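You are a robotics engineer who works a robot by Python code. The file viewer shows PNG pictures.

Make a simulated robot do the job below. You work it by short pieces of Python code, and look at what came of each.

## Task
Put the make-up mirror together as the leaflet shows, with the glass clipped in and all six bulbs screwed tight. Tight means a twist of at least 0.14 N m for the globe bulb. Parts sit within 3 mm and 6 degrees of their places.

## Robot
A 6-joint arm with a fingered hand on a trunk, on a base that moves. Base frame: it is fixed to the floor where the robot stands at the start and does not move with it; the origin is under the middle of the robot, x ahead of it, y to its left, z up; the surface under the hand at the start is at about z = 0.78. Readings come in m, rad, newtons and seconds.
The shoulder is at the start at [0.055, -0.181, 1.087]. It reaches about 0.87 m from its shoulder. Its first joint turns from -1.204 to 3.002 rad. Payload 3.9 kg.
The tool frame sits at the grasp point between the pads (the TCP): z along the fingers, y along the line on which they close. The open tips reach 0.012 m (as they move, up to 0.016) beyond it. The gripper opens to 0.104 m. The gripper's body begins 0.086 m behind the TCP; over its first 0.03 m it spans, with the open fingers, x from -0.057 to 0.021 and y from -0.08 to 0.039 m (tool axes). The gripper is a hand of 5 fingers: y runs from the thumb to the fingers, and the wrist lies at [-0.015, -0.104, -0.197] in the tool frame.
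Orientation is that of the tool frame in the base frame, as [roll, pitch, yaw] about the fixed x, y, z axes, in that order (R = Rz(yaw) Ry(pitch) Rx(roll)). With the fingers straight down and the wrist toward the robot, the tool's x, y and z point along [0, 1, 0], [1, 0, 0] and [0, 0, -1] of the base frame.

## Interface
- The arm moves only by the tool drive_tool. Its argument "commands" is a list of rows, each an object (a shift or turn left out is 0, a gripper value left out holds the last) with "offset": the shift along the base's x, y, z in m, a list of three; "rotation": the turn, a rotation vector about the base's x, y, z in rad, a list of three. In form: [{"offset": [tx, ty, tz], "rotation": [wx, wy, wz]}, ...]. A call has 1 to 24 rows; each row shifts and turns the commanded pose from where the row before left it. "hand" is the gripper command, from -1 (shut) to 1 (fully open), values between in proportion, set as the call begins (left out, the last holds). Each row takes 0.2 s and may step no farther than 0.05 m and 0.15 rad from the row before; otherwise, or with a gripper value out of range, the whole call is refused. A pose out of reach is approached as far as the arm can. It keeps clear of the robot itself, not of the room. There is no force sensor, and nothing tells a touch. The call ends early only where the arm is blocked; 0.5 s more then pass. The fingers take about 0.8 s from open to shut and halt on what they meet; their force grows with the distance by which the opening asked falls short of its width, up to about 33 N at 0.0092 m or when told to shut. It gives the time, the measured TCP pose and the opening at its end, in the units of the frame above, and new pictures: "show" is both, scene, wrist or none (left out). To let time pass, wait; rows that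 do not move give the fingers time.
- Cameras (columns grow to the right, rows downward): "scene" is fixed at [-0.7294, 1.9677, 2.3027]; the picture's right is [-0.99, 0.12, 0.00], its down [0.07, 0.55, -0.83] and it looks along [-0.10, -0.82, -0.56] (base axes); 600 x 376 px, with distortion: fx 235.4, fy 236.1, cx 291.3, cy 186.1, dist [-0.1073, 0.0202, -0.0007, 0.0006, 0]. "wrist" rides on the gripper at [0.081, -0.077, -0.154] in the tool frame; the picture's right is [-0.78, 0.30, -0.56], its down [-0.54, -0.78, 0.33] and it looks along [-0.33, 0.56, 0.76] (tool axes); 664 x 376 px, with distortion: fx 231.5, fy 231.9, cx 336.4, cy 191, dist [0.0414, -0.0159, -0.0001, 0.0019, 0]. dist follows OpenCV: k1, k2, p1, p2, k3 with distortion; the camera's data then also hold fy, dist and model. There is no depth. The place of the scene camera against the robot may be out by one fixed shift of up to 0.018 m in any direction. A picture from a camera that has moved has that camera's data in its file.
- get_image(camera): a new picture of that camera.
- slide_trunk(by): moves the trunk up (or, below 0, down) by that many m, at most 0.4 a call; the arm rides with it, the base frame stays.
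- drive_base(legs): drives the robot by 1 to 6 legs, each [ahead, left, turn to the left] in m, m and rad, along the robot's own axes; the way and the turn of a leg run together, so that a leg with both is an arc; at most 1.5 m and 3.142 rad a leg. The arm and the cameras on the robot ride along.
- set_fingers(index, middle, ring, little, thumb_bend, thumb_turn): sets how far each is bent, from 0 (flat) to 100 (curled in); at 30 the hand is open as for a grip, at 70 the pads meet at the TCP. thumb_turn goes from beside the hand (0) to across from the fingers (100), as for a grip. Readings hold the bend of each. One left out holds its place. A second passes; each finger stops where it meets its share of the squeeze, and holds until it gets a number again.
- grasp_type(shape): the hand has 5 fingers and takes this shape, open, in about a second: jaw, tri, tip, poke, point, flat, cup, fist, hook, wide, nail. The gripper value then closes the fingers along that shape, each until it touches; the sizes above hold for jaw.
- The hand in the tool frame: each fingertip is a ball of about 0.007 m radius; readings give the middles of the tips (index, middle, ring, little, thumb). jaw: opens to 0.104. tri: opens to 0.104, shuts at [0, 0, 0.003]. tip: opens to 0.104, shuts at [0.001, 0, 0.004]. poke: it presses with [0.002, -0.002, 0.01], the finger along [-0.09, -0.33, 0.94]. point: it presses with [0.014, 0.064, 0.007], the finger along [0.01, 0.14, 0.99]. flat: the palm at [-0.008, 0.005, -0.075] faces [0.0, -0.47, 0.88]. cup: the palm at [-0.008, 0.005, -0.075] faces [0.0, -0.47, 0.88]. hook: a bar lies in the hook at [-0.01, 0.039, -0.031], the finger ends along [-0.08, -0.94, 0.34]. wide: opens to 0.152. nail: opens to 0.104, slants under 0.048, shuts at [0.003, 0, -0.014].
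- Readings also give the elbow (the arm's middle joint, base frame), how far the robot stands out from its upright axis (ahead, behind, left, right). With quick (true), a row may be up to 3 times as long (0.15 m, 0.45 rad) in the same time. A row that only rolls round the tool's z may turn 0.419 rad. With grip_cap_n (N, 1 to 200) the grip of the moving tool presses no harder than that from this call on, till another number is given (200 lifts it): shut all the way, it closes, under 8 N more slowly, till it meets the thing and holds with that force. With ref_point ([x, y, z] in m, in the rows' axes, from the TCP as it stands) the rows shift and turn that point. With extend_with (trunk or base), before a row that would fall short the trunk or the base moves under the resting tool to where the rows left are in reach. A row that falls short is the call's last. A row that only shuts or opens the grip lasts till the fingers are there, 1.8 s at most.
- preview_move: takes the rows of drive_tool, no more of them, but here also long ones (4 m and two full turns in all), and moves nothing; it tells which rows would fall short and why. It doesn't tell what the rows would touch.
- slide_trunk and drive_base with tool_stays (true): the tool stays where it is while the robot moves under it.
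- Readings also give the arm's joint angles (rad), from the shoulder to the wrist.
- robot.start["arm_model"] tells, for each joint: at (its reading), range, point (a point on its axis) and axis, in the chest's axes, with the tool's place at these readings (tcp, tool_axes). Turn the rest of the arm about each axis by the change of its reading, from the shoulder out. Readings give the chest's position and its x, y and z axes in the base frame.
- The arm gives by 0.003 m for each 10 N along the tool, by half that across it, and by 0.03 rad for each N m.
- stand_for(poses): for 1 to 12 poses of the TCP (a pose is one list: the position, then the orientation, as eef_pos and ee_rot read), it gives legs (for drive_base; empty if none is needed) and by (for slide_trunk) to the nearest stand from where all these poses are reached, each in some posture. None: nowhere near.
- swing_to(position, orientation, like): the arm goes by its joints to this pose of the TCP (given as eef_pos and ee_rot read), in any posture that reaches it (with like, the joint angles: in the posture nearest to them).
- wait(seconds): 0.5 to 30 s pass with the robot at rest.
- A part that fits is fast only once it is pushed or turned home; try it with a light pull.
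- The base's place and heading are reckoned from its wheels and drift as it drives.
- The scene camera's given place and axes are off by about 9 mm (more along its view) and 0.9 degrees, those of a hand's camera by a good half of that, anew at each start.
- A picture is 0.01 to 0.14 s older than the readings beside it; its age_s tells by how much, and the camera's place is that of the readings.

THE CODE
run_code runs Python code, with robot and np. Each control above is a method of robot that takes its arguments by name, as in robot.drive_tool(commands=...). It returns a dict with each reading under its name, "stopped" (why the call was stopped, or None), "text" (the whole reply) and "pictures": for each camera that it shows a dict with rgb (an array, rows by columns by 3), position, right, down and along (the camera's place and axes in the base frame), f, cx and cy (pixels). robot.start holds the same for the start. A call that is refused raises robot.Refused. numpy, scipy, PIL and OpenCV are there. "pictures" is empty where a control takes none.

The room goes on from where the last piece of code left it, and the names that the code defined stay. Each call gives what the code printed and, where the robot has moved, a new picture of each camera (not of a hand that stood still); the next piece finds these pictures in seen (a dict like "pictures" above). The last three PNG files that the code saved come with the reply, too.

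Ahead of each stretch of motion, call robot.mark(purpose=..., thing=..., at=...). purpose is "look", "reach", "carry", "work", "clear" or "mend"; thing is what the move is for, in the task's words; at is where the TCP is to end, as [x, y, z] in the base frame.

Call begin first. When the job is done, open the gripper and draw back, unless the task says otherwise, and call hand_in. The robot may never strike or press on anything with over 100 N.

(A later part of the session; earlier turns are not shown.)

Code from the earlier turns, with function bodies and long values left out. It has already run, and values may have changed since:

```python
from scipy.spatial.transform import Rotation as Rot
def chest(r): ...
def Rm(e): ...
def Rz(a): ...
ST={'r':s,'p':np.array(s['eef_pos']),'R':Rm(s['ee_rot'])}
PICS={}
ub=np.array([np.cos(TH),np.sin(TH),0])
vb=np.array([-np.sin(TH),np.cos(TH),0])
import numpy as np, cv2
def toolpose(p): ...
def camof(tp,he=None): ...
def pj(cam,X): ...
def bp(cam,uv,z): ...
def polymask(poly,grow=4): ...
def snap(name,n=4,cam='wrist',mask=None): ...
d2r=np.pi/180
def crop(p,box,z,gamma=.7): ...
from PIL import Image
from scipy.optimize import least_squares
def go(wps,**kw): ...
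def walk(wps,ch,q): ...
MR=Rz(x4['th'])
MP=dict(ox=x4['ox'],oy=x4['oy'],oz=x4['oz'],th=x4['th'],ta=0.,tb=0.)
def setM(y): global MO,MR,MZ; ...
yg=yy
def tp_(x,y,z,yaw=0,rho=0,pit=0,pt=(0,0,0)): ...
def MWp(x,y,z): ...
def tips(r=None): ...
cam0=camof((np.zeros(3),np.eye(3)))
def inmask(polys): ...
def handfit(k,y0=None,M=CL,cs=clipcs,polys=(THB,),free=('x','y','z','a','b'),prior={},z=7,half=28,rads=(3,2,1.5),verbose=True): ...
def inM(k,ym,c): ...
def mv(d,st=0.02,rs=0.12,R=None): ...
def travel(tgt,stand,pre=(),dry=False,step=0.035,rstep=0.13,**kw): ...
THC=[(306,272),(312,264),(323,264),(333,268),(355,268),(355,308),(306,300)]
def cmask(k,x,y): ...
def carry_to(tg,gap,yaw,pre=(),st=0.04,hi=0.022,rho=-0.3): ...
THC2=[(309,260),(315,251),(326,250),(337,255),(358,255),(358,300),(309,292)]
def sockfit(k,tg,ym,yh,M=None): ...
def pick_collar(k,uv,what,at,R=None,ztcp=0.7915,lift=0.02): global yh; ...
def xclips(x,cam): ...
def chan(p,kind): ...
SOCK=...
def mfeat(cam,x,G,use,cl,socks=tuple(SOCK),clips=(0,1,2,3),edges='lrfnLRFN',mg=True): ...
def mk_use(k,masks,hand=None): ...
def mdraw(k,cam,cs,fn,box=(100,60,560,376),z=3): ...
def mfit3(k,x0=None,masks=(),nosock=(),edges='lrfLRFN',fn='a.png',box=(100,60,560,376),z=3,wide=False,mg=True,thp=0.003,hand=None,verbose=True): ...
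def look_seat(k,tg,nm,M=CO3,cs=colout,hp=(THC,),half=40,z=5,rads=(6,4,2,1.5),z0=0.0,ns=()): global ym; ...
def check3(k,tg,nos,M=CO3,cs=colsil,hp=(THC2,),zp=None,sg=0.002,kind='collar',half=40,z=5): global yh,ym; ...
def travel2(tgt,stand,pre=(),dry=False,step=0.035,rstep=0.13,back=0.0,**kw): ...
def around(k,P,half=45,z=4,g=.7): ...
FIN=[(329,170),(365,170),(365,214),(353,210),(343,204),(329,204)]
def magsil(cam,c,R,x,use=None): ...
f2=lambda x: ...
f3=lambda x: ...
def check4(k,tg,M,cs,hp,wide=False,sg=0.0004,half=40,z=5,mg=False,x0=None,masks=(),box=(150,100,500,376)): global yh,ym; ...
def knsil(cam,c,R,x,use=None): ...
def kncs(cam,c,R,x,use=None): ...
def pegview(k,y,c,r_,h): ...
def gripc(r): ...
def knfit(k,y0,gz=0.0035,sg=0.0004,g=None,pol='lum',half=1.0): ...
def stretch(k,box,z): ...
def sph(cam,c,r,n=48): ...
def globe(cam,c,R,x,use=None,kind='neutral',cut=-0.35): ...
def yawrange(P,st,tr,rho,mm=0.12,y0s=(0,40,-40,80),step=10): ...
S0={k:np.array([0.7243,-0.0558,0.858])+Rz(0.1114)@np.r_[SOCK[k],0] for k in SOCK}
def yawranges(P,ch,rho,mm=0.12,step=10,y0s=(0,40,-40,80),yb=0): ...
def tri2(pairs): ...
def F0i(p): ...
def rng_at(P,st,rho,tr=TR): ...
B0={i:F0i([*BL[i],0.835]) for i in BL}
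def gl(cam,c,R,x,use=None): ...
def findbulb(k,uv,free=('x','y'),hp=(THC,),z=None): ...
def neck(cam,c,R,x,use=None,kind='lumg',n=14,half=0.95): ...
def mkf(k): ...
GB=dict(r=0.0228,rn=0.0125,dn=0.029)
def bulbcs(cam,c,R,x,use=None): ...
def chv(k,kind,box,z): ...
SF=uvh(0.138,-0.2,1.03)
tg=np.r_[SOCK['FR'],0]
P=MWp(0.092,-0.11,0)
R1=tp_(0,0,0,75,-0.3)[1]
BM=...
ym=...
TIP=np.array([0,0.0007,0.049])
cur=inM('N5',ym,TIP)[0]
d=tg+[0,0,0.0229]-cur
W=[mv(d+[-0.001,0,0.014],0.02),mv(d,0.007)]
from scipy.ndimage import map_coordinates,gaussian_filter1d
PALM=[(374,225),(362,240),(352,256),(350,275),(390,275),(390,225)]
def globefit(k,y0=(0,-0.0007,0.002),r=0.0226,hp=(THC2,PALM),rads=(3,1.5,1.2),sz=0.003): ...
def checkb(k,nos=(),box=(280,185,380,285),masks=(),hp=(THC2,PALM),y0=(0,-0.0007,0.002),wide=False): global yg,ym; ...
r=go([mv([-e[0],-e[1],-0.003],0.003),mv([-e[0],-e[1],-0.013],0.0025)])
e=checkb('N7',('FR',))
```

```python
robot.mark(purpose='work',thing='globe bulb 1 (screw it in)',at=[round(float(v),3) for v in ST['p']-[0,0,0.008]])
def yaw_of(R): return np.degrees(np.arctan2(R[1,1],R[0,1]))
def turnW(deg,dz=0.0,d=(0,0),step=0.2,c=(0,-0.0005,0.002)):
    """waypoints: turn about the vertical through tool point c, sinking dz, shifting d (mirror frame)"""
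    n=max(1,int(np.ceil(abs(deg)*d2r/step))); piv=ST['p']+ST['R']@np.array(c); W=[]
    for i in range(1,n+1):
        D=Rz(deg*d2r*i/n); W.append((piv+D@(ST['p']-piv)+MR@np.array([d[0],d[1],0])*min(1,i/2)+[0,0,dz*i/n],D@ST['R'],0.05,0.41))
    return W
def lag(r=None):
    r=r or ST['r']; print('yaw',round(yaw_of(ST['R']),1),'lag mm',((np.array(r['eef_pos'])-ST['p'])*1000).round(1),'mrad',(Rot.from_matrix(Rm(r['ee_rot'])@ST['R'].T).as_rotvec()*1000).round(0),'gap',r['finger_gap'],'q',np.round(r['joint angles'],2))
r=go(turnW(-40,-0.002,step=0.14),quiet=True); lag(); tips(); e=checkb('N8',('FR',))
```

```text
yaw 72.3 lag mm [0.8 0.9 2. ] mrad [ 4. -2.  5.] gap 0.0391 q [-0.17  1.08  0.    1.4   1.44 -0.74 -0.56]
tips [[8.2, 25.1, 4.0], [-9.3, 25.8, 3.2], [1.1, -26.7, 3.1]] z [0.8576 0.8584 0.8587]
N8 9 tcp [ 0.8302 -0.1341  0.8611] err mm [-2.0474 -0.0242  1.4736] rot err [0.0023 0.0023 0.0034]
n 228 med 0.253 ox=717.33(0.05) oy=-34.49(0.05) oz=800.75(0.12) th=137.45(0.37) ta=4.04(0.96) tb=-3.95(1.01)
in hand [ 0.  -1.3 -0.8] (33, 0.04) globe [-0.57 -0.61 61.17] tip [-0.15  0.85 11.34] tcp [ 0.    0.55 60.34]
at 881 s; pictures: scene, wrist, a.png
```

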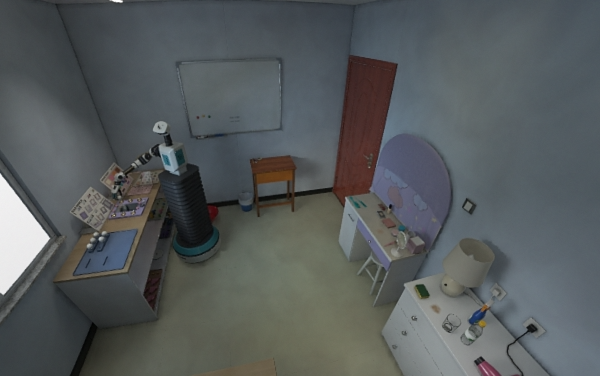

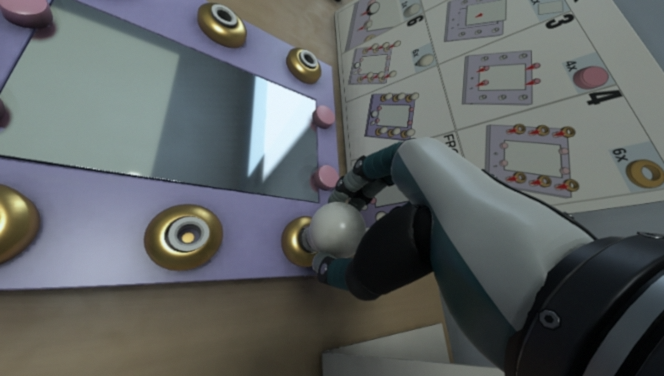

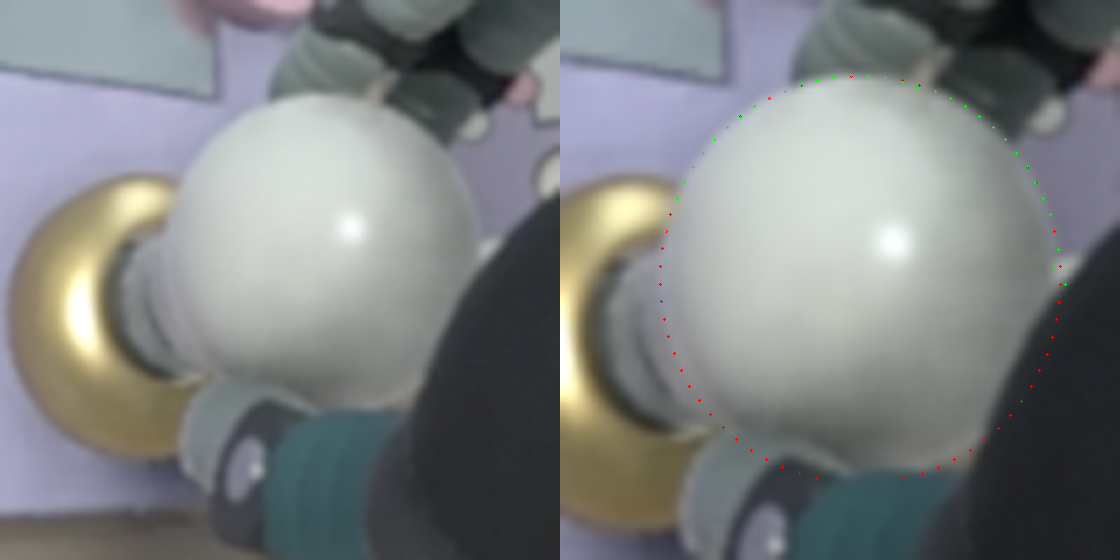

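```python
W=turnW(-162,-0.0008,step=0.24); m,Q=walk([(ST['p'],ST['R'])]+[w[:2] for w in W],chest(ST['r']),np.array(ST['r']['joint angles'])); print(m.round(2)[::3],np.abs(np.diff(Q,axis=0)).max(0).round(2))
if m.min()>0.05:
    r=go(W[:6],quiet=True); lag(); tips(); e=checkb('N9',('FR',)); ia=Image.open('a.png').copy()
    if not r['stopped']:
        r=go(W[6:],quiet=True); lag(); tips(); e=checkb('N10',('FR',)); ia.save('b.png')
```

```text
[0.46 0.35 0.36 0.46 0.61 0.62 0.6  0.56 0.5  0.39 0.3  0.24 0.2 ] [0.05 0.03 0.   0.08 0.12 0.06 0.16]
yaw -8.7 lag mm [0.7 1.6 0.6] mrad [ 2. -0.  7.] gap 0.0379 q [-0.06  0.7   0.    1.52  0.09 -1.24  1.29]
tips [[9.7, 24.0, 4.5], [-7.8, 25.9, 2.5], [-0.5, -27.9, 3.0]] z [0.8553 0.8572 0.8571]
N9 9 tcp [ 0.8328 -0.1315  0.8602] err mm [0.1906 3.1525 0.9043] rot err [0.006  0.0007 0.006 ]
n 103 med 0.115 ox=717.63(0.06) oy=-32.18(0.09) oz=801.57(0.20) th=136.81(0.56) ta=-2.24(1.51) tb=-0.28(1.98)
in hand [-2.4  0.4  4.3] (33, 0.09) globe [ 1.82 -2.11 54.06] tip [2.48 0.56 9.34] tcp [ 2.11  0.26 58.34]
yaw -89.7 lag mm [-1.1  0.7  0.2] mrad [-0.  0. -1.] gap 0.0363 q [ 0.59  0.48  0.    0.75 -0.1  -1.82  2.24]
tips [[9.7, 24.0, 4.5], [-7.8, 25.9, 2.5], [-0.5, -27.9, 3.0]] z [0.8544 0.8564 0.8563]
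N10 9 tcp [ 0.8353 -0.134   0.8578] err mm [ 3.1358  1.0944 -1.0872] rot err [ 0.0022 -0.0038 -0.0027]
n 70 med 0.165 ox=721.21(0.10) oy=-31.37(0.06) oz=801.92(0.34) th=134.82(0.54) ta=-0.54(3.34) tb=1.75(1.24)
in hand [-2.2 -0.   2.1] (33, 0.18) globe [-1.49 -2.22 53.91] tip [ 0.9  -2.81  7.  ] tcp [ 0.66 -2.54 56.  ]
at 884 s; pictures: scene, wrist, a.png, b.png
```

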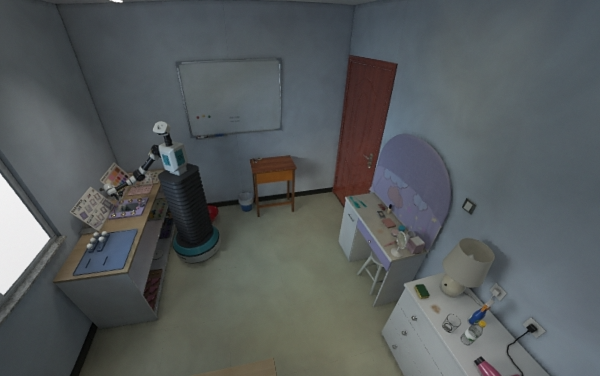

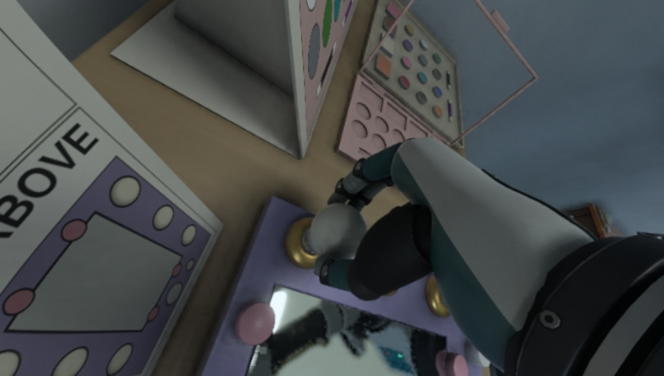

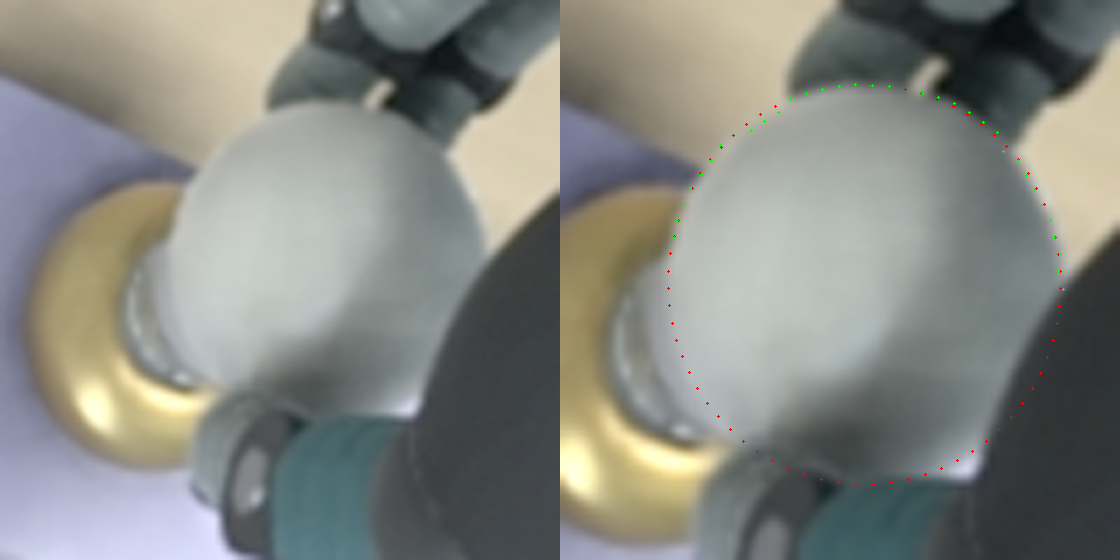

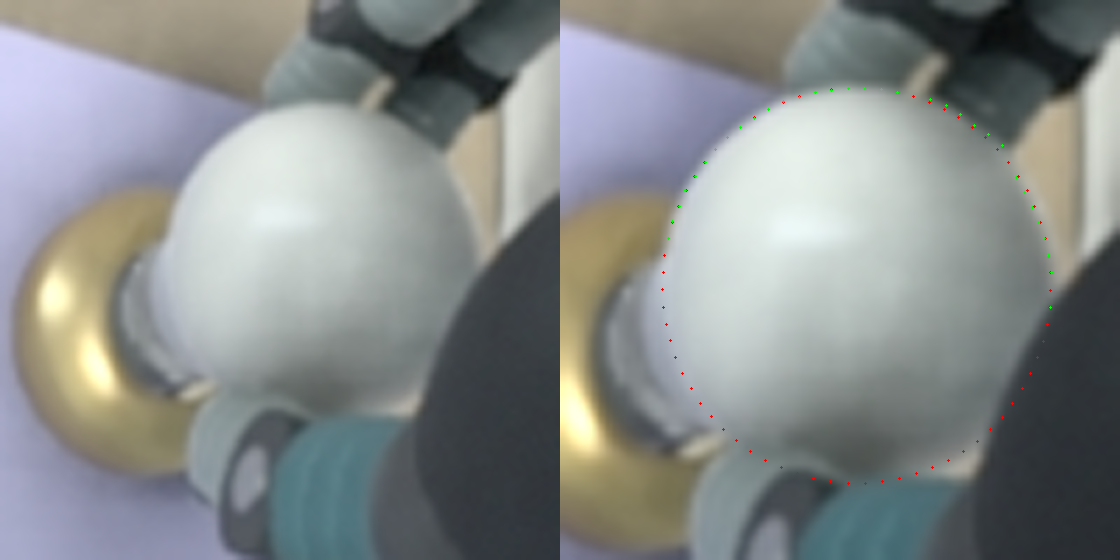

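```python
r=go([mv([0,0,-0.003],0.0015)],quiet=True); lag(); tips(); e=checkb('N11',('FR',))
Image.fromarray(np.hstack([crop(PICS[k],(280,185,380,285),7,.6) for k in ('N10','N11')])).save('a.png')
```

```text
yaw -89.7 lag mm [ 1.2  0.6 -1.2] mrad [-1.  3.  2.] gap 0.0341 q [ 0.6   0.48  0.    0.73 -0.1  -1.81  2.23]
tips [[8.7, 22.1, 3.5], [-8.6, 22.8, 2.7], [0.0, -26.5, 2.6]] z [0.8511 0.8519 0.8522]
N11 9 tcp [ 0.8369 -0.1353  0.8547] err mm [ 4.7484 -0.2267 -1.1407] rot err [-0.0008 -0.0024  0.003 ]
n 71 med 0.151 ox=722.00(0.10) oy=-33.19(0.06) oz=802.78(0.34) th=136.77(0.51) ta=-2.62(3.42) tb=3.05(1.27)
in hand [-3.5  1.4  0.1] (31, 0.17) globe [-2.37 -3.35 51.87] tip [ 1.47 -2.77  3.03] tcp [ 1.24 -2.45 52.03]
at 885 s; pictures: scene, wrist, a.png
```

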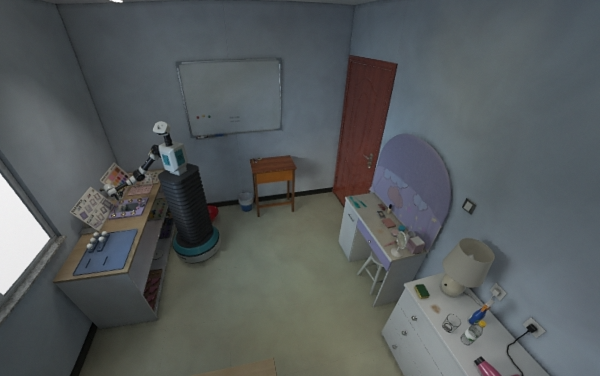

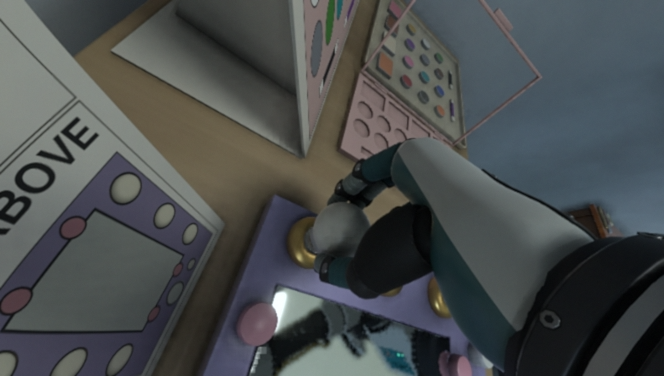

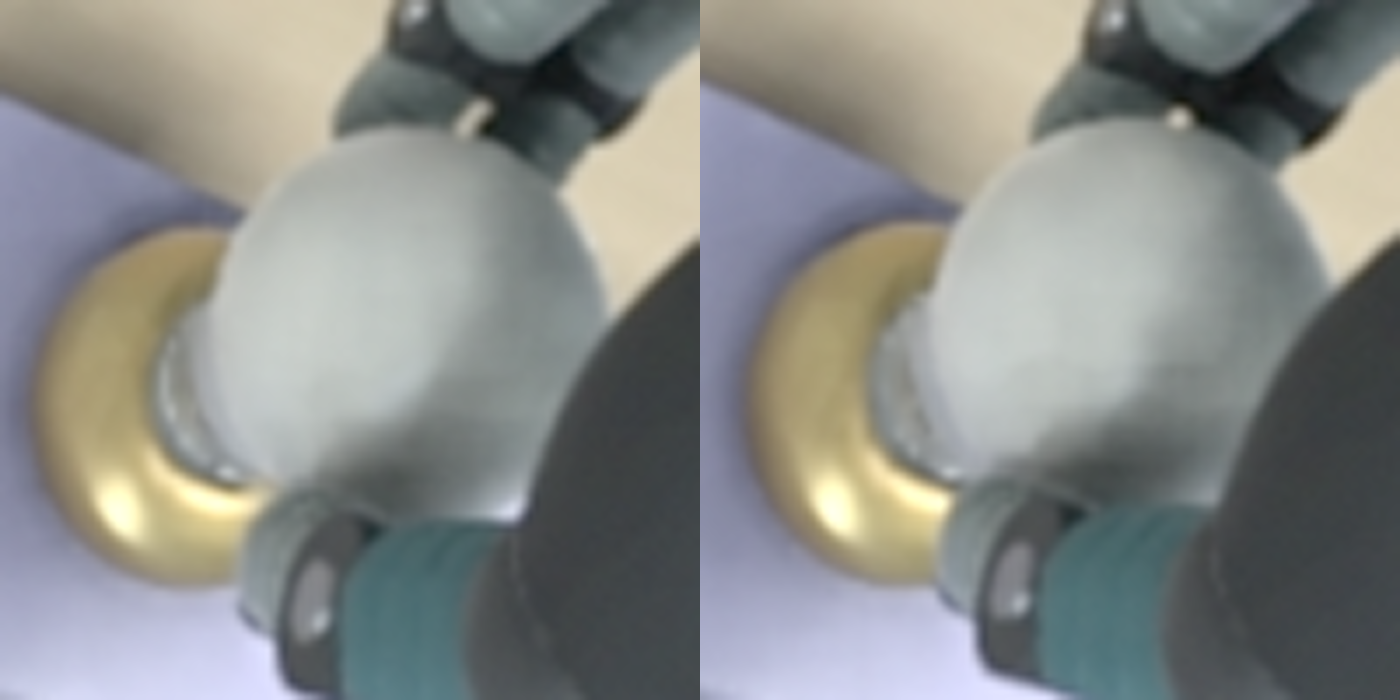

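```python
r=go([mv([-0.001,0.0015,0.008],0.002)],hand=-1,grip_cap_n=3,quiet=True); lag(); tips(); e=checkb('N12',('FR',)); print(gripc(ST['r']))
Image.fromarray(np.hstack([crop(PICS[k],(280,185,380,285),5,.6) for k in ('N10','N11','N12')])).save('a.png')
```

```text
yaw -89.7 lag mm [ 1.1 -1.4 -3.4] mrad [-1.  1.  2.] gap 0.0349 q [ 0.58  0.48  0.    0.78 -0.1  -1.84  2.24]
tips [[9.0, 24.5, 5.7], [-8.6, 25.9, 3.8], [0.0, -27.9, 2.9]] z [0.8547 0.8566 0.8578]
N12 9 tcp [ 0.8338 -0.1341  0.8592] err mm [ 2.8969 -0.3371 -4.6853] rot err [ 0.0021 -0.004   0.0018]
n 71 med 0.175 ox=719.88(0.10) oy=-32.23(0.07) oz=802.11(0.36) th=131.59(0.60) ta=-0.90(3.45) tb=2.48(1.32)
in hand [-1.9  0.3  2.3] (33, 0.14) globe [-0.93 -1.5  54.98] tip [ 1.29 -1.72  8.25] tcp [ 1.   -1.45 57.26]
(array([-0.0008, -0.0006,  0.0041]), np.float64(0.02735399299972569))
at 886 s; pictures: scene, wrist, a.png
```

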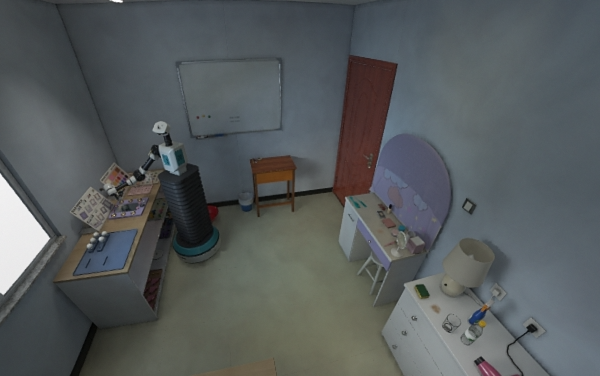

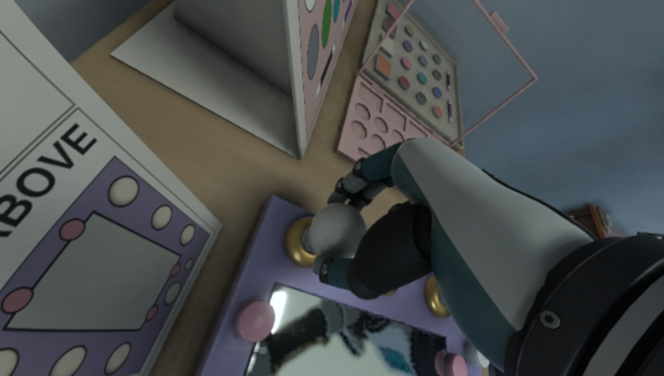

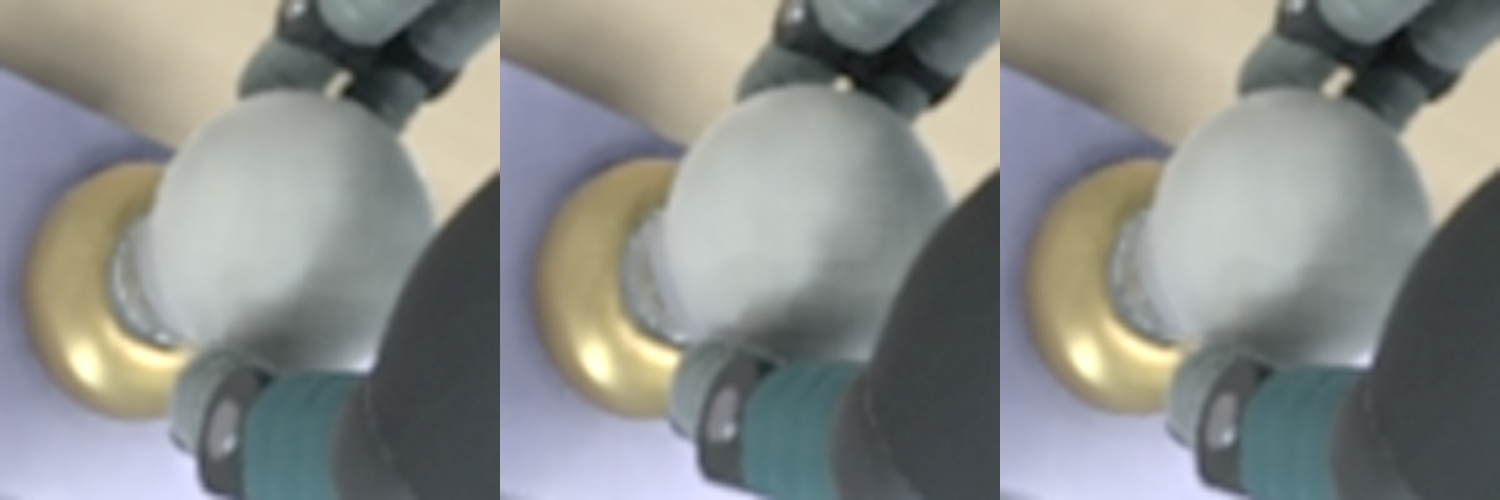

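```python
def bulbz(k,ym_=None,g=None):
    ym_=ym_ or ym; g=yg if g is None else g; a=inM(k,ym_,cam0[0])[0]-tg; b=inM(k,ym_,g)[0]-tg; d=b-a; t=-(a[:2]@d[:2])/(d[:2]@d[:2]); q=a+t*d
    gt=cam0[0]+t*(np.array(g)-cam0[0]); return q,gt
def lookb(k,s,hp=(THC,PALM),y0=(0,0,0.002),wide=False,pic=True):
    global ym,yg
    p=snap(k,8); ym=mfit3(k,masks=[BM]+bmasks(k),mg=False,nosock=tuple(DONE)+(s,),fn=None,wide=wide); yg=globefit(k,y0,hp=hp,rads=(5,2.5,1.5,1.2)); q,gt=bulbz(k); T_=inM(k,ym,[0,0,0])[0]-tg
    print(k,'globe height %.2f'%(q[2]*1000),'miss',(q[:2]*1000).round(2),'in hand',(gt*1000).round(1),globefit.q,'tcp',(T_*1000).round(1))
    if pic: Image.fromarray(np.hstack([cv2.resize(crop(p,(270,180,380,290),6,.6),(560,560)),globefit.im])).save('a.png')
    return q,gt,T_
DONE=[]
def bmasks(k):
    cam=camof(toolpose(PICS[k])); out=[]
    for s in DONE:
        c=MWp(*SOCK[s],0.05); uv=np.vstack([pj(cam,sph(cam,c,0.026,24)[0]),pj(cam,sph(cam,c-[0,0,0.026],0.015,24)[0])])
        if ((c-cam[0])@cam[1][2])>0.05 and np.abs(uv).max()<1500: out.append(polymask(cv2.convexHull(uv.astype(np.float32))[:,0],2))
    return out
def margin(W): return walk([(ST['p'],ST['R'])]+[w[:2] for w in W],chest(ST['r']),np.array(ST['r']['joint angles']))[0].min()
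def back_to(yaw,dz=0.0,d=(0,0),cur=None):
    W=turnW(yaw-(yaw_of(ST['R']) if cur is None else cur),dz,d,step=0.38); m=margin(W); print('margin',m.round(2))
    if m<0.05: return None
    return go([(ST['p'],ST['R'])]+W,hand=0.08,quiet=True)
r=back_to(120,d=(0.001,-0.0015)); lag(); tips(); q,gt,T_=lookb('N13','FR')
y7=mfit3('N7',masks=[BM],mg=False,nosock=('FR',),fn=None); print(bulbz('N7',y7,globefit('N7')))
```

```text
margin 0.16
yaw 120.0 lag mm [-1.1  0.5 -1.8] mrad [ 3.  1. -1.] gap 0.0567 q [ 0.52  0.86  0.    0.7   1.36 -1.54 -1.73]
tips [[8.3, 34.9, 4.5], [-9.0, 35.7, 4.4], [0.3, -36.2, 3.3]] z [0.8575 0.8576 0.8589]
N13 9 tcp [ 0.8307 -0.1375  0.8607] err mm [-1.2135 -3.371  -3.1328] rot err [-0.0015  0.0055 -0.0029]
n 246 med 0.235 ox=717.17(0.09) oy=-36.76(0.07) oz=800.95(0.17) th=130.96(0.39) ta=-0.91(0.80) tb=0.79(1.21)
N13 globe height 57.83 miss [-0.39  0.16] in hand [1.  0.9 1.9] (50, 0.15) tcp [ 0.9 -0.3 59.8]
n 270 med 0.229 ox=718.21(0.07) oy=-35.47(0.05) oz=800.08(0.12) th=136.69(0.36) ta=0.48(0.69) tb=-0.84(1.01)
(array([ 0.0002, -0.0001,  0.0595]), array([-0.0002, -0.0005,  0.0013]))
at 891 s; pictures: scene, wrist, a.png
```

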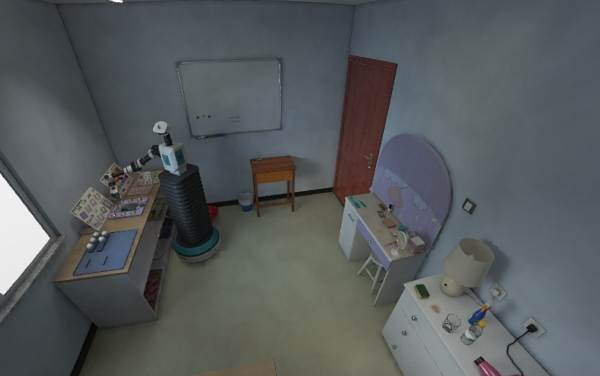

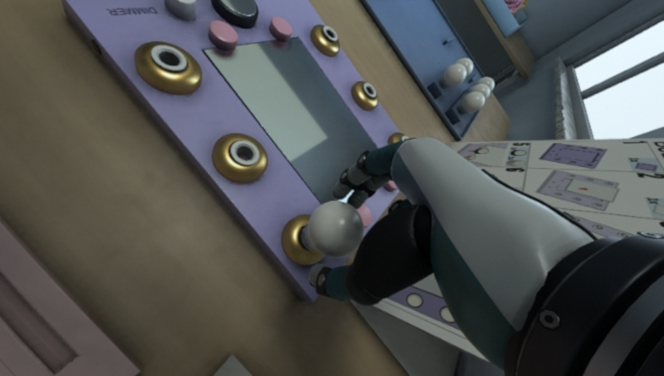

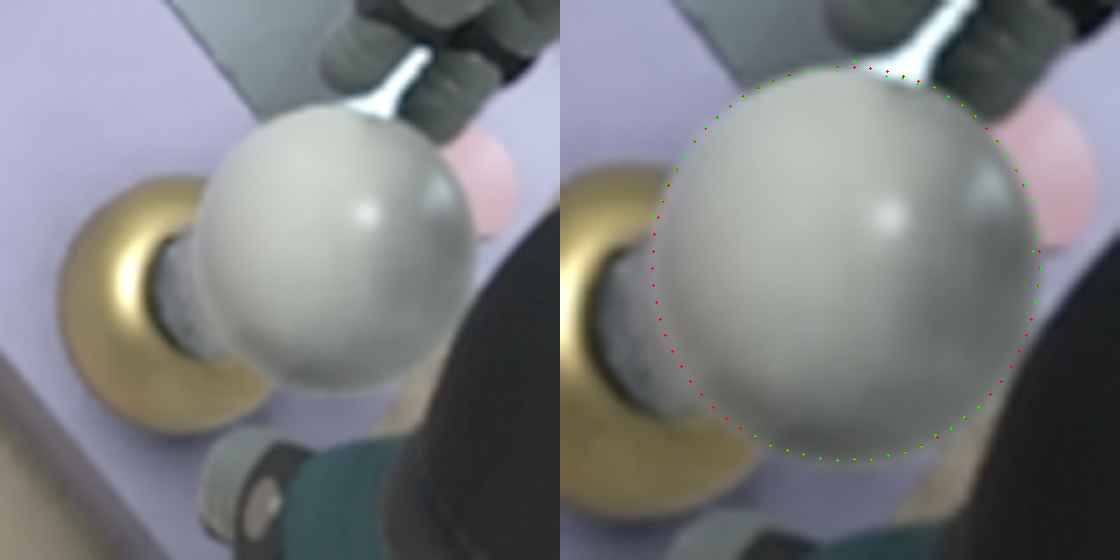

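```python
PITCH=0.0029; LOG=[]
def stroke(to,cap=8,d=(0,0),dz0=0.0,step=0.3,pitch=None,cur=None):
    deg=to-(yaw_of(ST['R']) if cur is None else cur); p0=ST['p'].copy(); pre=[mv([d[0]/2,d[1]/2,dz0/2]),mv([d[0],d[1],dz0]),mv([d[0],d[1],dz0])]
    ST['p']=pre[-1][0]; W=turnW(deg,(PITCH if pitch is None else pitch)*deg/360,step=step); m=margin(W); ST['p']=p0
    if m<0.05: print('margin',m,'NOT MOVED'); return None
    return go(pre+W,hand=-1,grip_cap_n=cap,quiet=True)
def cycle(k,s,hi,lo,cap=8,zt=0.003):
    global q,gt,T_
    r=stroke(lo,cap,d=-0.7*T_[:2],dz0=np.clip(q[2]+zt-T_[2],-0.003,0.003)); lag(); tips(); pe=snap(k+'e',4); g=globefit(k+'e'); print('   in hand at end',(g*1000).round(1),(gripc(r)[0]*1000).round(1),round(gripc(r)[1]*1000,1))
    if r['stopped']: return False
    r=back_to(hi); 
    if r is None or r['stopped']: return False
    q,gt,T_=lookb(k,s); LOG.append((k,q[2])); setM(dict(ym,ta=0,tb=0)); return True
setM(dict(ym,ta=0,tb=0))
ok=cycle('N14','FR',120,-93) and cycle('N15','FR',120,-93)
```

```text
yaw -93.0 lag mm [-0.7  0.9 -1.4] mrad [-2.  3. -1.] gap 0.0388 q [ 0.62  0.48  0.    0.72 -0.08 -1.84  2.28]
tips [[8.4, 24.9, 4.4], [-8.8, 24.2, 2.6], [0.9, -26.9, 3.2]] z [0.8573 0.8591 0.8587]
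N14e 5 tcp [ 0.8333 -0.1358  0.8612] err mm [ 1.8443 -0.8037 -2.0071] rot err [ 0.0016 -0.0005 -0.0012]
   in hand at end [-0.5 -0.3  5. ] [ 0.3 -0.4  3.4] 26.5
margin 0.16
N14 9 tcp [ 0.8322 -0.1371  0.8612] err mm [ 0.9848 -3.0626 -1.9821] rot err [ 0.0005  0.0061 -0.0027]
n 243 med 0.233 ox=717.85(0.09) oy=-36.64(0.06) oz=801.63(0.16) th=129.66(0.39) ta=0.60(0.77) tb=0.33(1.21)
N14 globe height 56.40 miss [-0.37  0.14] in hand [2.1 0.9 3.3] (56, 0.13) tcp [ 2.   0.1 59.7]
yaw -93.0 lag mm [-1.1 -0.2  2.1] mrad [-4.  1.  2.] gap 0.0359 q [ 0.62  0.48  0.    0.73 -0.09 -1.84  2.28]
tips [[6.8, 25.0, 3.5], [-9.0, 24.7, 3.8], [-1.8, -27.8, 2.3]] z [0.8597 0.8594 0.8611]
N15e 5 tcp [ 0.8336 -0.1357  0.8618] err mm [ 3.4224 -0.4111  0.5869] rot err [-0.0006 -0.0037 -0.0007]
   in hand at end [ 1.3 -3.   2.2] [-0.9 -0.9  3.2] 26.9
margin 0.15
N15 9 tcp [ 0.8307 -0.1381  0.8602] err mm [ 0.8157 -3.7246 -0.9896] rot err [-0.0023  0.0067  0.0004]
n 245 med 0.248 ox=717.91(0.09) oy=-37.06(0.07) oz=802.18(0.17) th=130.38(0.40) ta=-1.05(0.75) tb=0.62(1.27)
N15 globe height 54.38 miss [-0.36  0.14] in hand [0.3 0.7 3.6] (50, 0.12) tcp [ 0.2 -0.3 58. ]
at 910 s; pictures: scene, wrist, a.png
```

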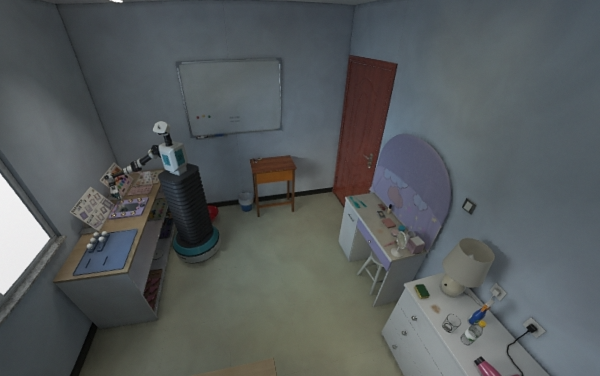

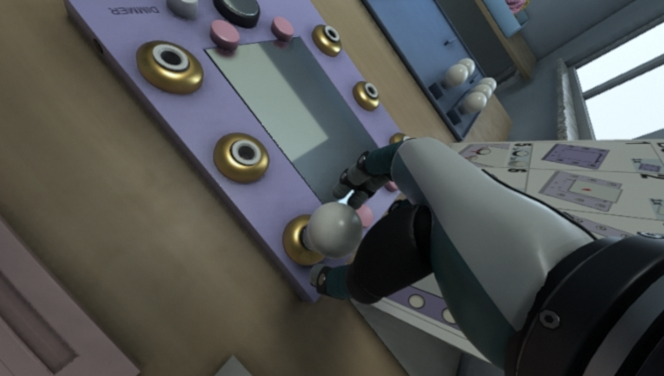

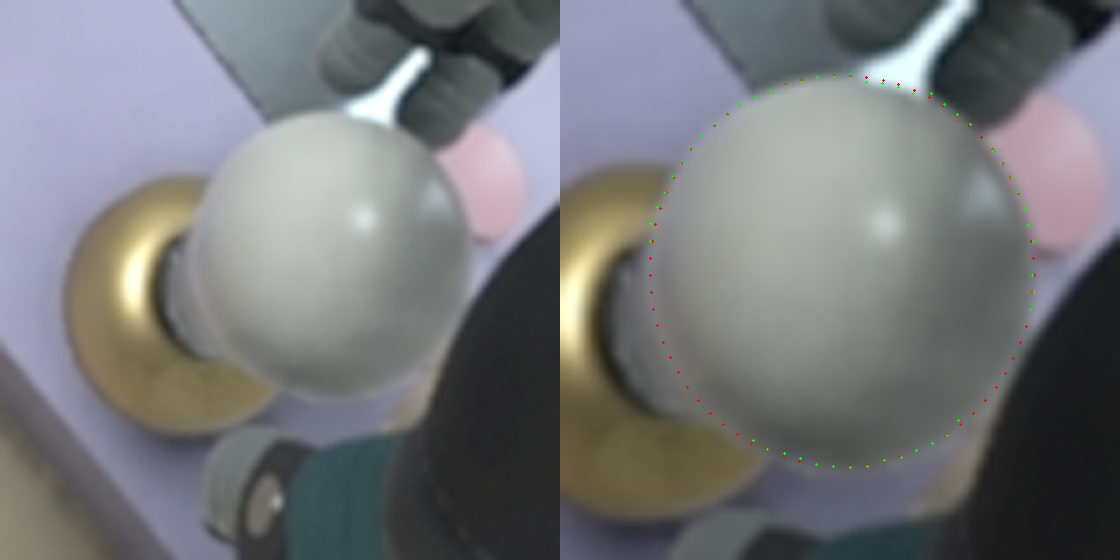

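```python
def cycle(k,s,hi,lo,cap=8,zt=0.003,gain=0.5):
    global q,gt,T_
    r=stroke(lo,cap,d=-gain*T_[:2],dz0=gain*np.clip(q[2]+zt-T_[2],-0.004,0.004)); lag(); tips(); pe=snap(k+'e',4); g=globefit(k+'e'); print('   in hand at end',(g*1000).round(1),(gripc(r)[0]*1000).round(1),round(gripc(r)[1]*1000,1))
    if r['stopped']: return False
    r=back_to(hi); 
    if r is None or r['stopped']: return False
    z0=q[2]; q,gt,T_=lookb(k,s); LOG.append((k,q[2])); setM(dict(ym,ta=0,tb=0)); return z0-q[2]>0.0011
ok=cycle('N16','FR',120,-93) and cycle('N17','FR',120,-93)
```

```text
yaw -93.0 lag mm [0.1 0.  0. ] mrad [-3.  4.  6.] gap 0.0384 q [ 0.63  0.48  0.    0.7  -0.09 -1.83  2.27]
tips [[9.0, 26.3, 4.1], [-8.9, 25.3, 3.6], [0.3, -26.6, 3.9]] z [0.855  0.8555 0.8554]
N16e 5 tcp [ 0.8336 -0.1354  0.8569] err mm [ 3.6249 -0.3059 -2.3219] rot err [-0.0016  0.0011  0.0063]
   in hand at end [-1.   0.4  6.6] [0.8 0.4 3.9] 27.0
margin 0.15
N16 9 tcp [ 0.8289 -0.1347  0.8567] err mm [-0.9097 -0.5021 -2.4592] rot err [0.0011 0.0017 0.0053]
n 245 med 0.221 ox=717.45(0.08) oy=-35.55(0.06) oz=800.57(0.15) th=131.73(0.39) ta=-0.95(0.74) tb=-0.96(1.14)
N16 globe height 52.56 miss [-0.38  0.16] in hand [-0.  -1.5  3.4] (46, 0.17) tcp [-1.   1.6 56. ]
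yaw -93.0 lag mm [-0.3  0.7  0.3] mrad [-8.  2.  1.] gap 0.0372 q [ 0.62  0.48  0.    0.7  -0.1  -1.83  2.28]
tips [[9.0, 23.0, 4.4], [-8.3, 24.6, 3.3], [-0.8, -28.2, 3.2]] z [0.8532 0.8544 0.8544]
N17e 5 tcp [ 0.8341 -0.1364  0.8558] err mm [ 3.4847 -0.5523 -1.4577] rot err [-0.0049 -0.0011  0.0009]
   in hand at end [-0.8 -0.4  6. ] [-0.8 -1.4  3.6] 26.8
margin 0.12
N17 9 tcp [ 0.8319 -0.1372  0.856 ] err mm [ 1.4963 -2.3587 -1.2869] rot err [-0.0001  0.009   0.006 ]
n 246 med 0.235 ox=717.87(0.09) oy=-36.19(0.07) oz=801.46(0.16) th=131.81(0.39) ta=-0.40(0.76) tb=-0.23(1.14)
N17 globe height 51.37 miss [-0.28  0.11] in hand [1.1 1.3 3.1] (54, 0.15) tcp [ 1.3 -0.7 54.4]
at 929 s; pictures: scene, wrist, a.png
```

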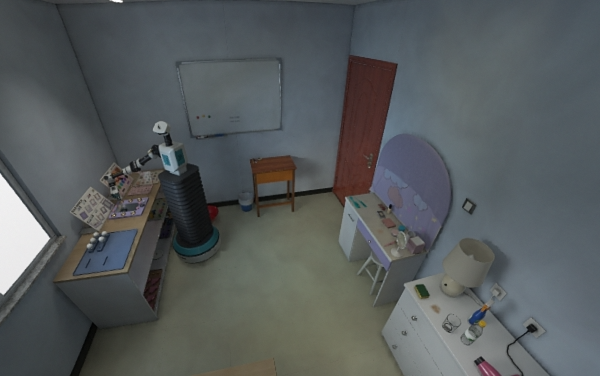

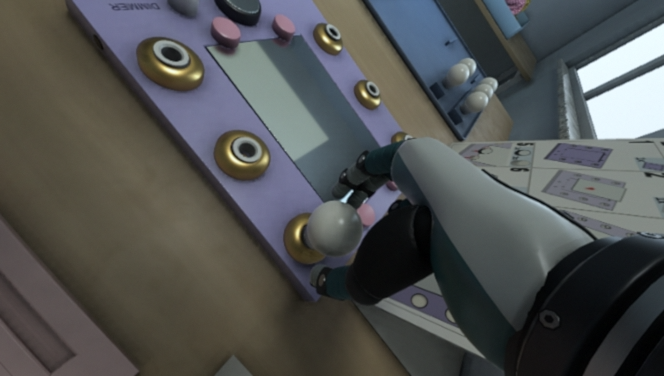

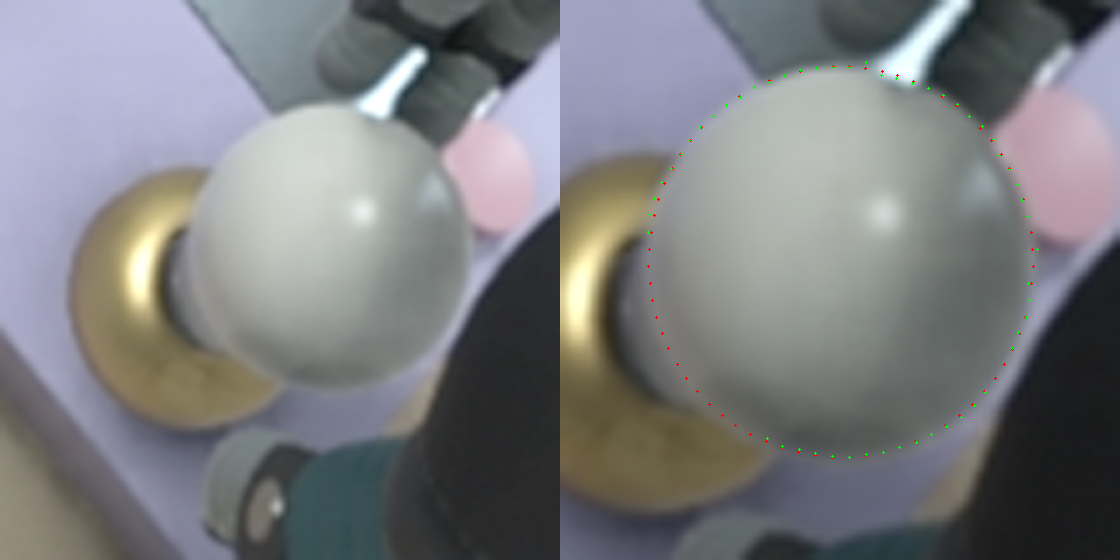

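```python
ok=cycle('N18','FR',120,-93); print(LOG)
```

```text
yaw -93.0 lag mm [1.9 1.5 0.9] mrad [-5. -4.  4.] gap 0.0367 q [ 0.62  0.48  0.    0.7  -0.1  -1.82  2.28]
tips [[8.7, 24.4, 3.3], [-9.1, 25.6, 4.1], [3.1, -26.7, 3.0]] z [0.8531 0.8522 0.8535]
N18e 5 tcp [ 0.8366 -0.136   0.8557] err mm [ 6.7221 -0.3603  0.207 ] rot err [-0.0039 -0.0087  0.0036]
   in hand at end [-3.3  1.1  5.5] [-1.1 -0.3  3.5] 26.9
margin 0.14
N18 9 tcp [ 0.8296 -0.1367  0.8555] err mm [-0.117  -2.0267  0.0172] rot err [-0.0029  0.0073  0.0065]
n 248 med 0.231 ox=716.69(0.10) oy=-36.38(0.07) oz=802.23(0.17) th=130.65(0.41) ta=-0.70(0.81) tb=-1.18(1.17)
N18 globe height 51.23 miss [-0.32  0.13] in hand [0.8 0.1 1.9] (50, 0.14) tcp [ 0.5  0.3 53.1]
[('N14', np.float64(0.056400191634089186)), ('N15', np.float64(0.05438302773372375)), ('N16', np.float64(0.05256099440377457)), ('N17', np.float64(0.05137212863441215)), ('N18', np.float64(0.05123336002739445))]
at 939 s; pictures: scene, wrist, a.png
```

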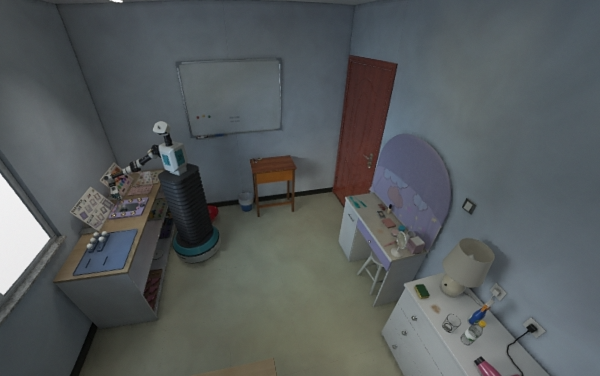

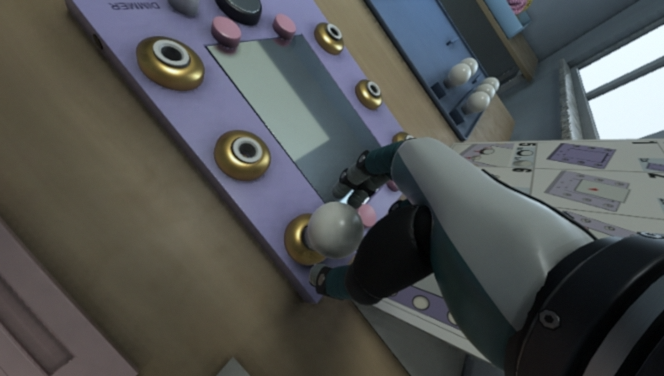

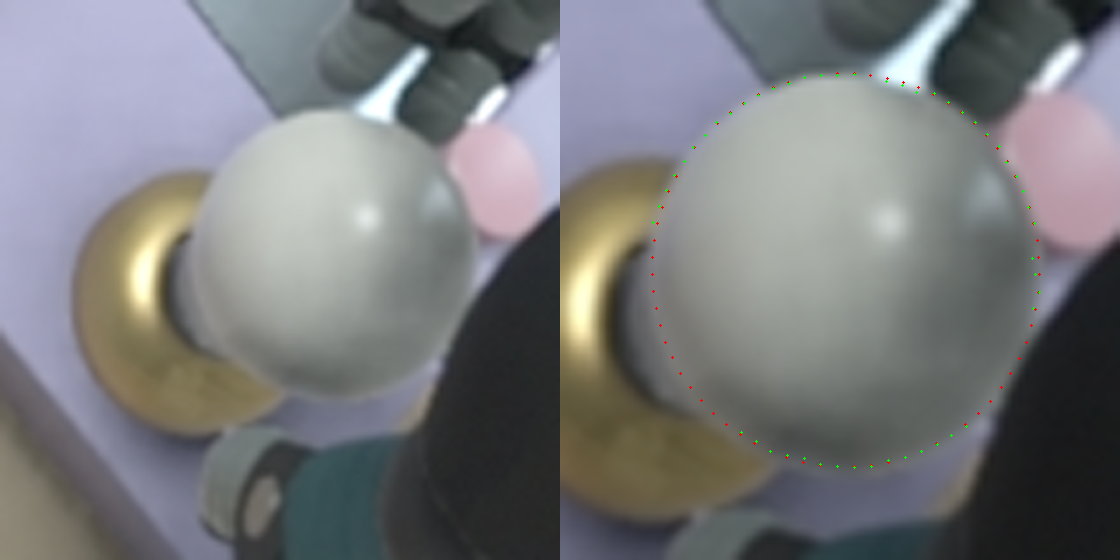

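```python
def pose_m(k,s):
    y=mfit3(k,masks=[BM]+bmasks(k),mg=False,nosock=tuple(DONE)+(s,),fn=None,verbose=False); t,R=inM(k,y,[0,0,0]); return t-tg,R
def spring(ka,kb,s):
    ta,Ra=pose_m(ka,s); tb,Rb=pose_m(kb,s); rv=Rot.from_matrix(Rb@Ra.T).as_rotvec(); ra,rb=PICS[ka]['r'],PICS[kb]['r']; rr=Rot.from_matrix(Rm(rb['ee_rot'])@Rm(ra['ee_rot']).T).as_rotvec()
    print('camera: shift mm',((tb-ta)*1000).round(1),'turn mrad',(rv*1000).round(1),'-> twist N m %.2f'%(-rv[2]/0.03),'| readings',(rr*1000).round(1)); return -rv[2]/0.03
r=go([mv([-0.0002,-0.0001,0.0005])]*3,hand=-1,grip_cap_n=14,quiet=True); lag(); tips(); snap('N19a',8)
r=go(turnW(-25,0,step=0.09),quiet=True); lag(); tips(); snap('N19b',10)
r=robot.drive_tool(commands=[{'offset':[0,0,0]}]*3,hand=0.08); ST['r']=r; lag(); q,gt,T_=lookb('N19c','FR',pic=False)
spring('N19b','N19c','FR')
Image.fromarray(np.hstack([crop(PICS[k],(290,165,390,295),5,.6) for k in ('N19a','N19b','N19c')])).save('a.png')
```

```text
yaw 120.0 lag mm [2.8 0.7 0.9] mrad [-1.  6.  7.] gap 0.0362 q [ 0.57  0.84  0.    0.61  1.32 -1.54 -1.78]
tips [[8.2, 25.7, 3.6], [-9.9, 24.6, 3.9], [-0.3, -26.0, 3.6]] z [0.8532 0.8528 0.8534]
N19a 9 tcp [ 0.8308 -0.1377  0.855 ] err mm [ 1.3186 -2.9445 -0.9824] rot err [-0.0039  0.0069  0.0038]
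yaw 95.0 lag mm [ 0.6 -0.5  0.7] mrad [ 1.  6. 16.] gap 0.0346 q [ 0.1   0.99  0.    1.12  1.59 -1.12 -1.19]
tips [[10.1, 24.3, 3.0], [-9.1, 25.4, 4.1], [-2.8, -26.1, 2.7]] z [0.8536 0.8524 0.8541]
N19b 11 tcp [ 0.8278 -0.1362  0.8556] err mm [-1.9308 -1.4789 -0.3864] rot err [-0.0013  0.0087  0.0152]
yaw 95.0 lag mm [ 1.1 -0.6  0.8] mrad [-2.  6.  9.] gap 0.0566 q [ 0.1   0.99  0.    1.12  1.59 -1.12 -1.18]
N19c 9 tcp [ 0.8277 -0.136   0.8558] err mm [-2.0435 -1.2515 -0.2576] rot err [-0.0005  0.0107  0.0082]
n 247 med 0.242 ox=715.98(0.06) oy=-35.16(0.04) oz=801.50(0.10) th=131.85(0.35) ta=0.82(0.64) tb=1.59(0.97)
N19c globe height 51.45 miss [ 0.24 -0.26] in hand [-1.3 -0.2  3.1] (45, 0.1) tcp [-1.1 -0.  54.5]
camera: shift mm [ 0.5 -0.2  0.1] turn mrad [ 0.7  0.4 -8.2] -> twist N m 0.27 | readings [-3.  -0.3 -7. ]
at 944 s; pictures: scene, wrist, a.png
```

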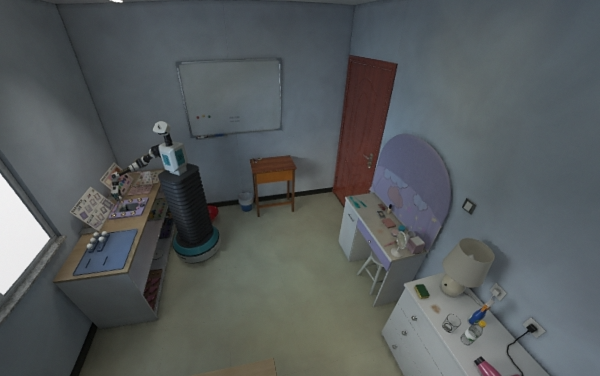

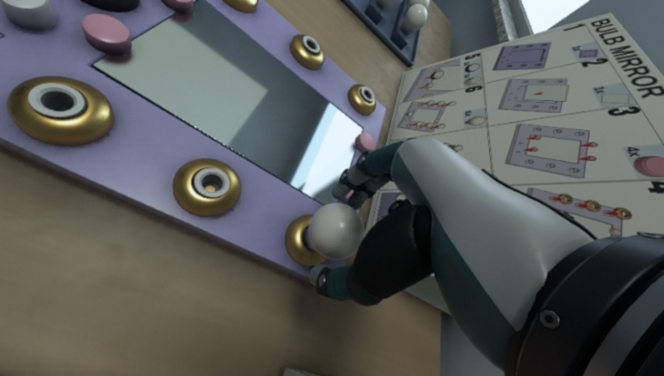

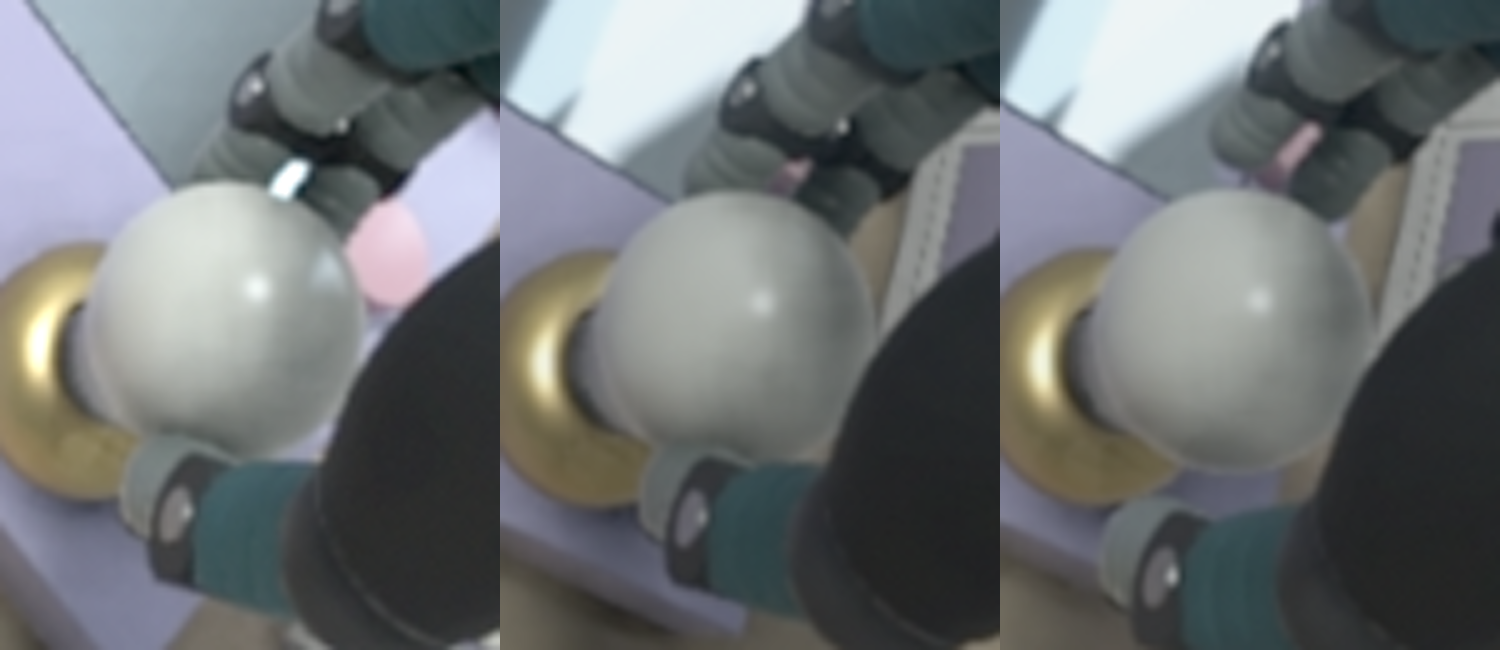

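```python
setM(dict(ym,ta=0,tb=0)); DONE=['FR']; TW={'FR':0.27}
print(F0i([*ST['r']['robot x, y, heading'][:2],0])@ub,F0i([*ST['r']['robot x, y, heading'][:2],0])@vb, MP)
for st in [(0.13,0.36,1.0),(0.13,0.40,0.9),(0.13,0.45,0.8),(0.13,0.38,0.8),(0.13,0.42,0.65)]: print('b3',st,rng_at(B0[3],st,0),rng_at(B0[3]+[0,0,0.09],st,0))
for st in [(0.13,-0.05,0.5),(0.13,-0.05,0.55),(0.13,-0.08,0.6),(0.13,-0.12,0.7),(0.13,0.0,0.5),(0.12,-0.1,0.6),(0.125,-0.15,0.75)]: print('MR',st,rng_at(S0['MR'],st,0),rng_at(S0['MR']+[0,0,0.07],st,0))
```

```text
0.1353336360496612 -0.19736026050955638 {'ox': np.float64(0.715975516821164), 'oy': np.float64(-0.03515614015321914), 'oz': np.float64(0.801503603783424), 'th': np.float64(0.13185098621227073), 'ta': 0, 'tb': 0}
b3 (0.13, 0.36, 1.0) (-42, 82) (-62, 102)
b3 (0.13, 0.4, 0.9) (-38, 76) (-63, 96)
b3 (0.13, 0.45, 0.8) (-39, 70) (-64, 90)
b3 (0.13, 0.38, 0.8) (-24, 65) (-49, 90)
b3 (0.13, 0.42, 0.65) (-12, 52) (-42, 77)
MR (0.13, -0.05, 0.5) (-121, 123) (-76, 113)
MR (0.13, -0.05, 0.55) (-103, 131) (-73, 116)
MR (0.13, -0.08, 0.6) (-95, 144) (-65, 124)
MR (0.13, -0.12, 0.7) (-79, 140) (-54, 130)
MR (0.13, 0.0, 0.5) (-121, 113) (-76, 113)
MR (0.12, -0.1, 0.6) (-100, 134) (-70, 119)
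MR (0.125, -0.15, 0.75) (-77, 142) (-52, 132)
at 944 s; pictures: none, as the robot has not moved
```

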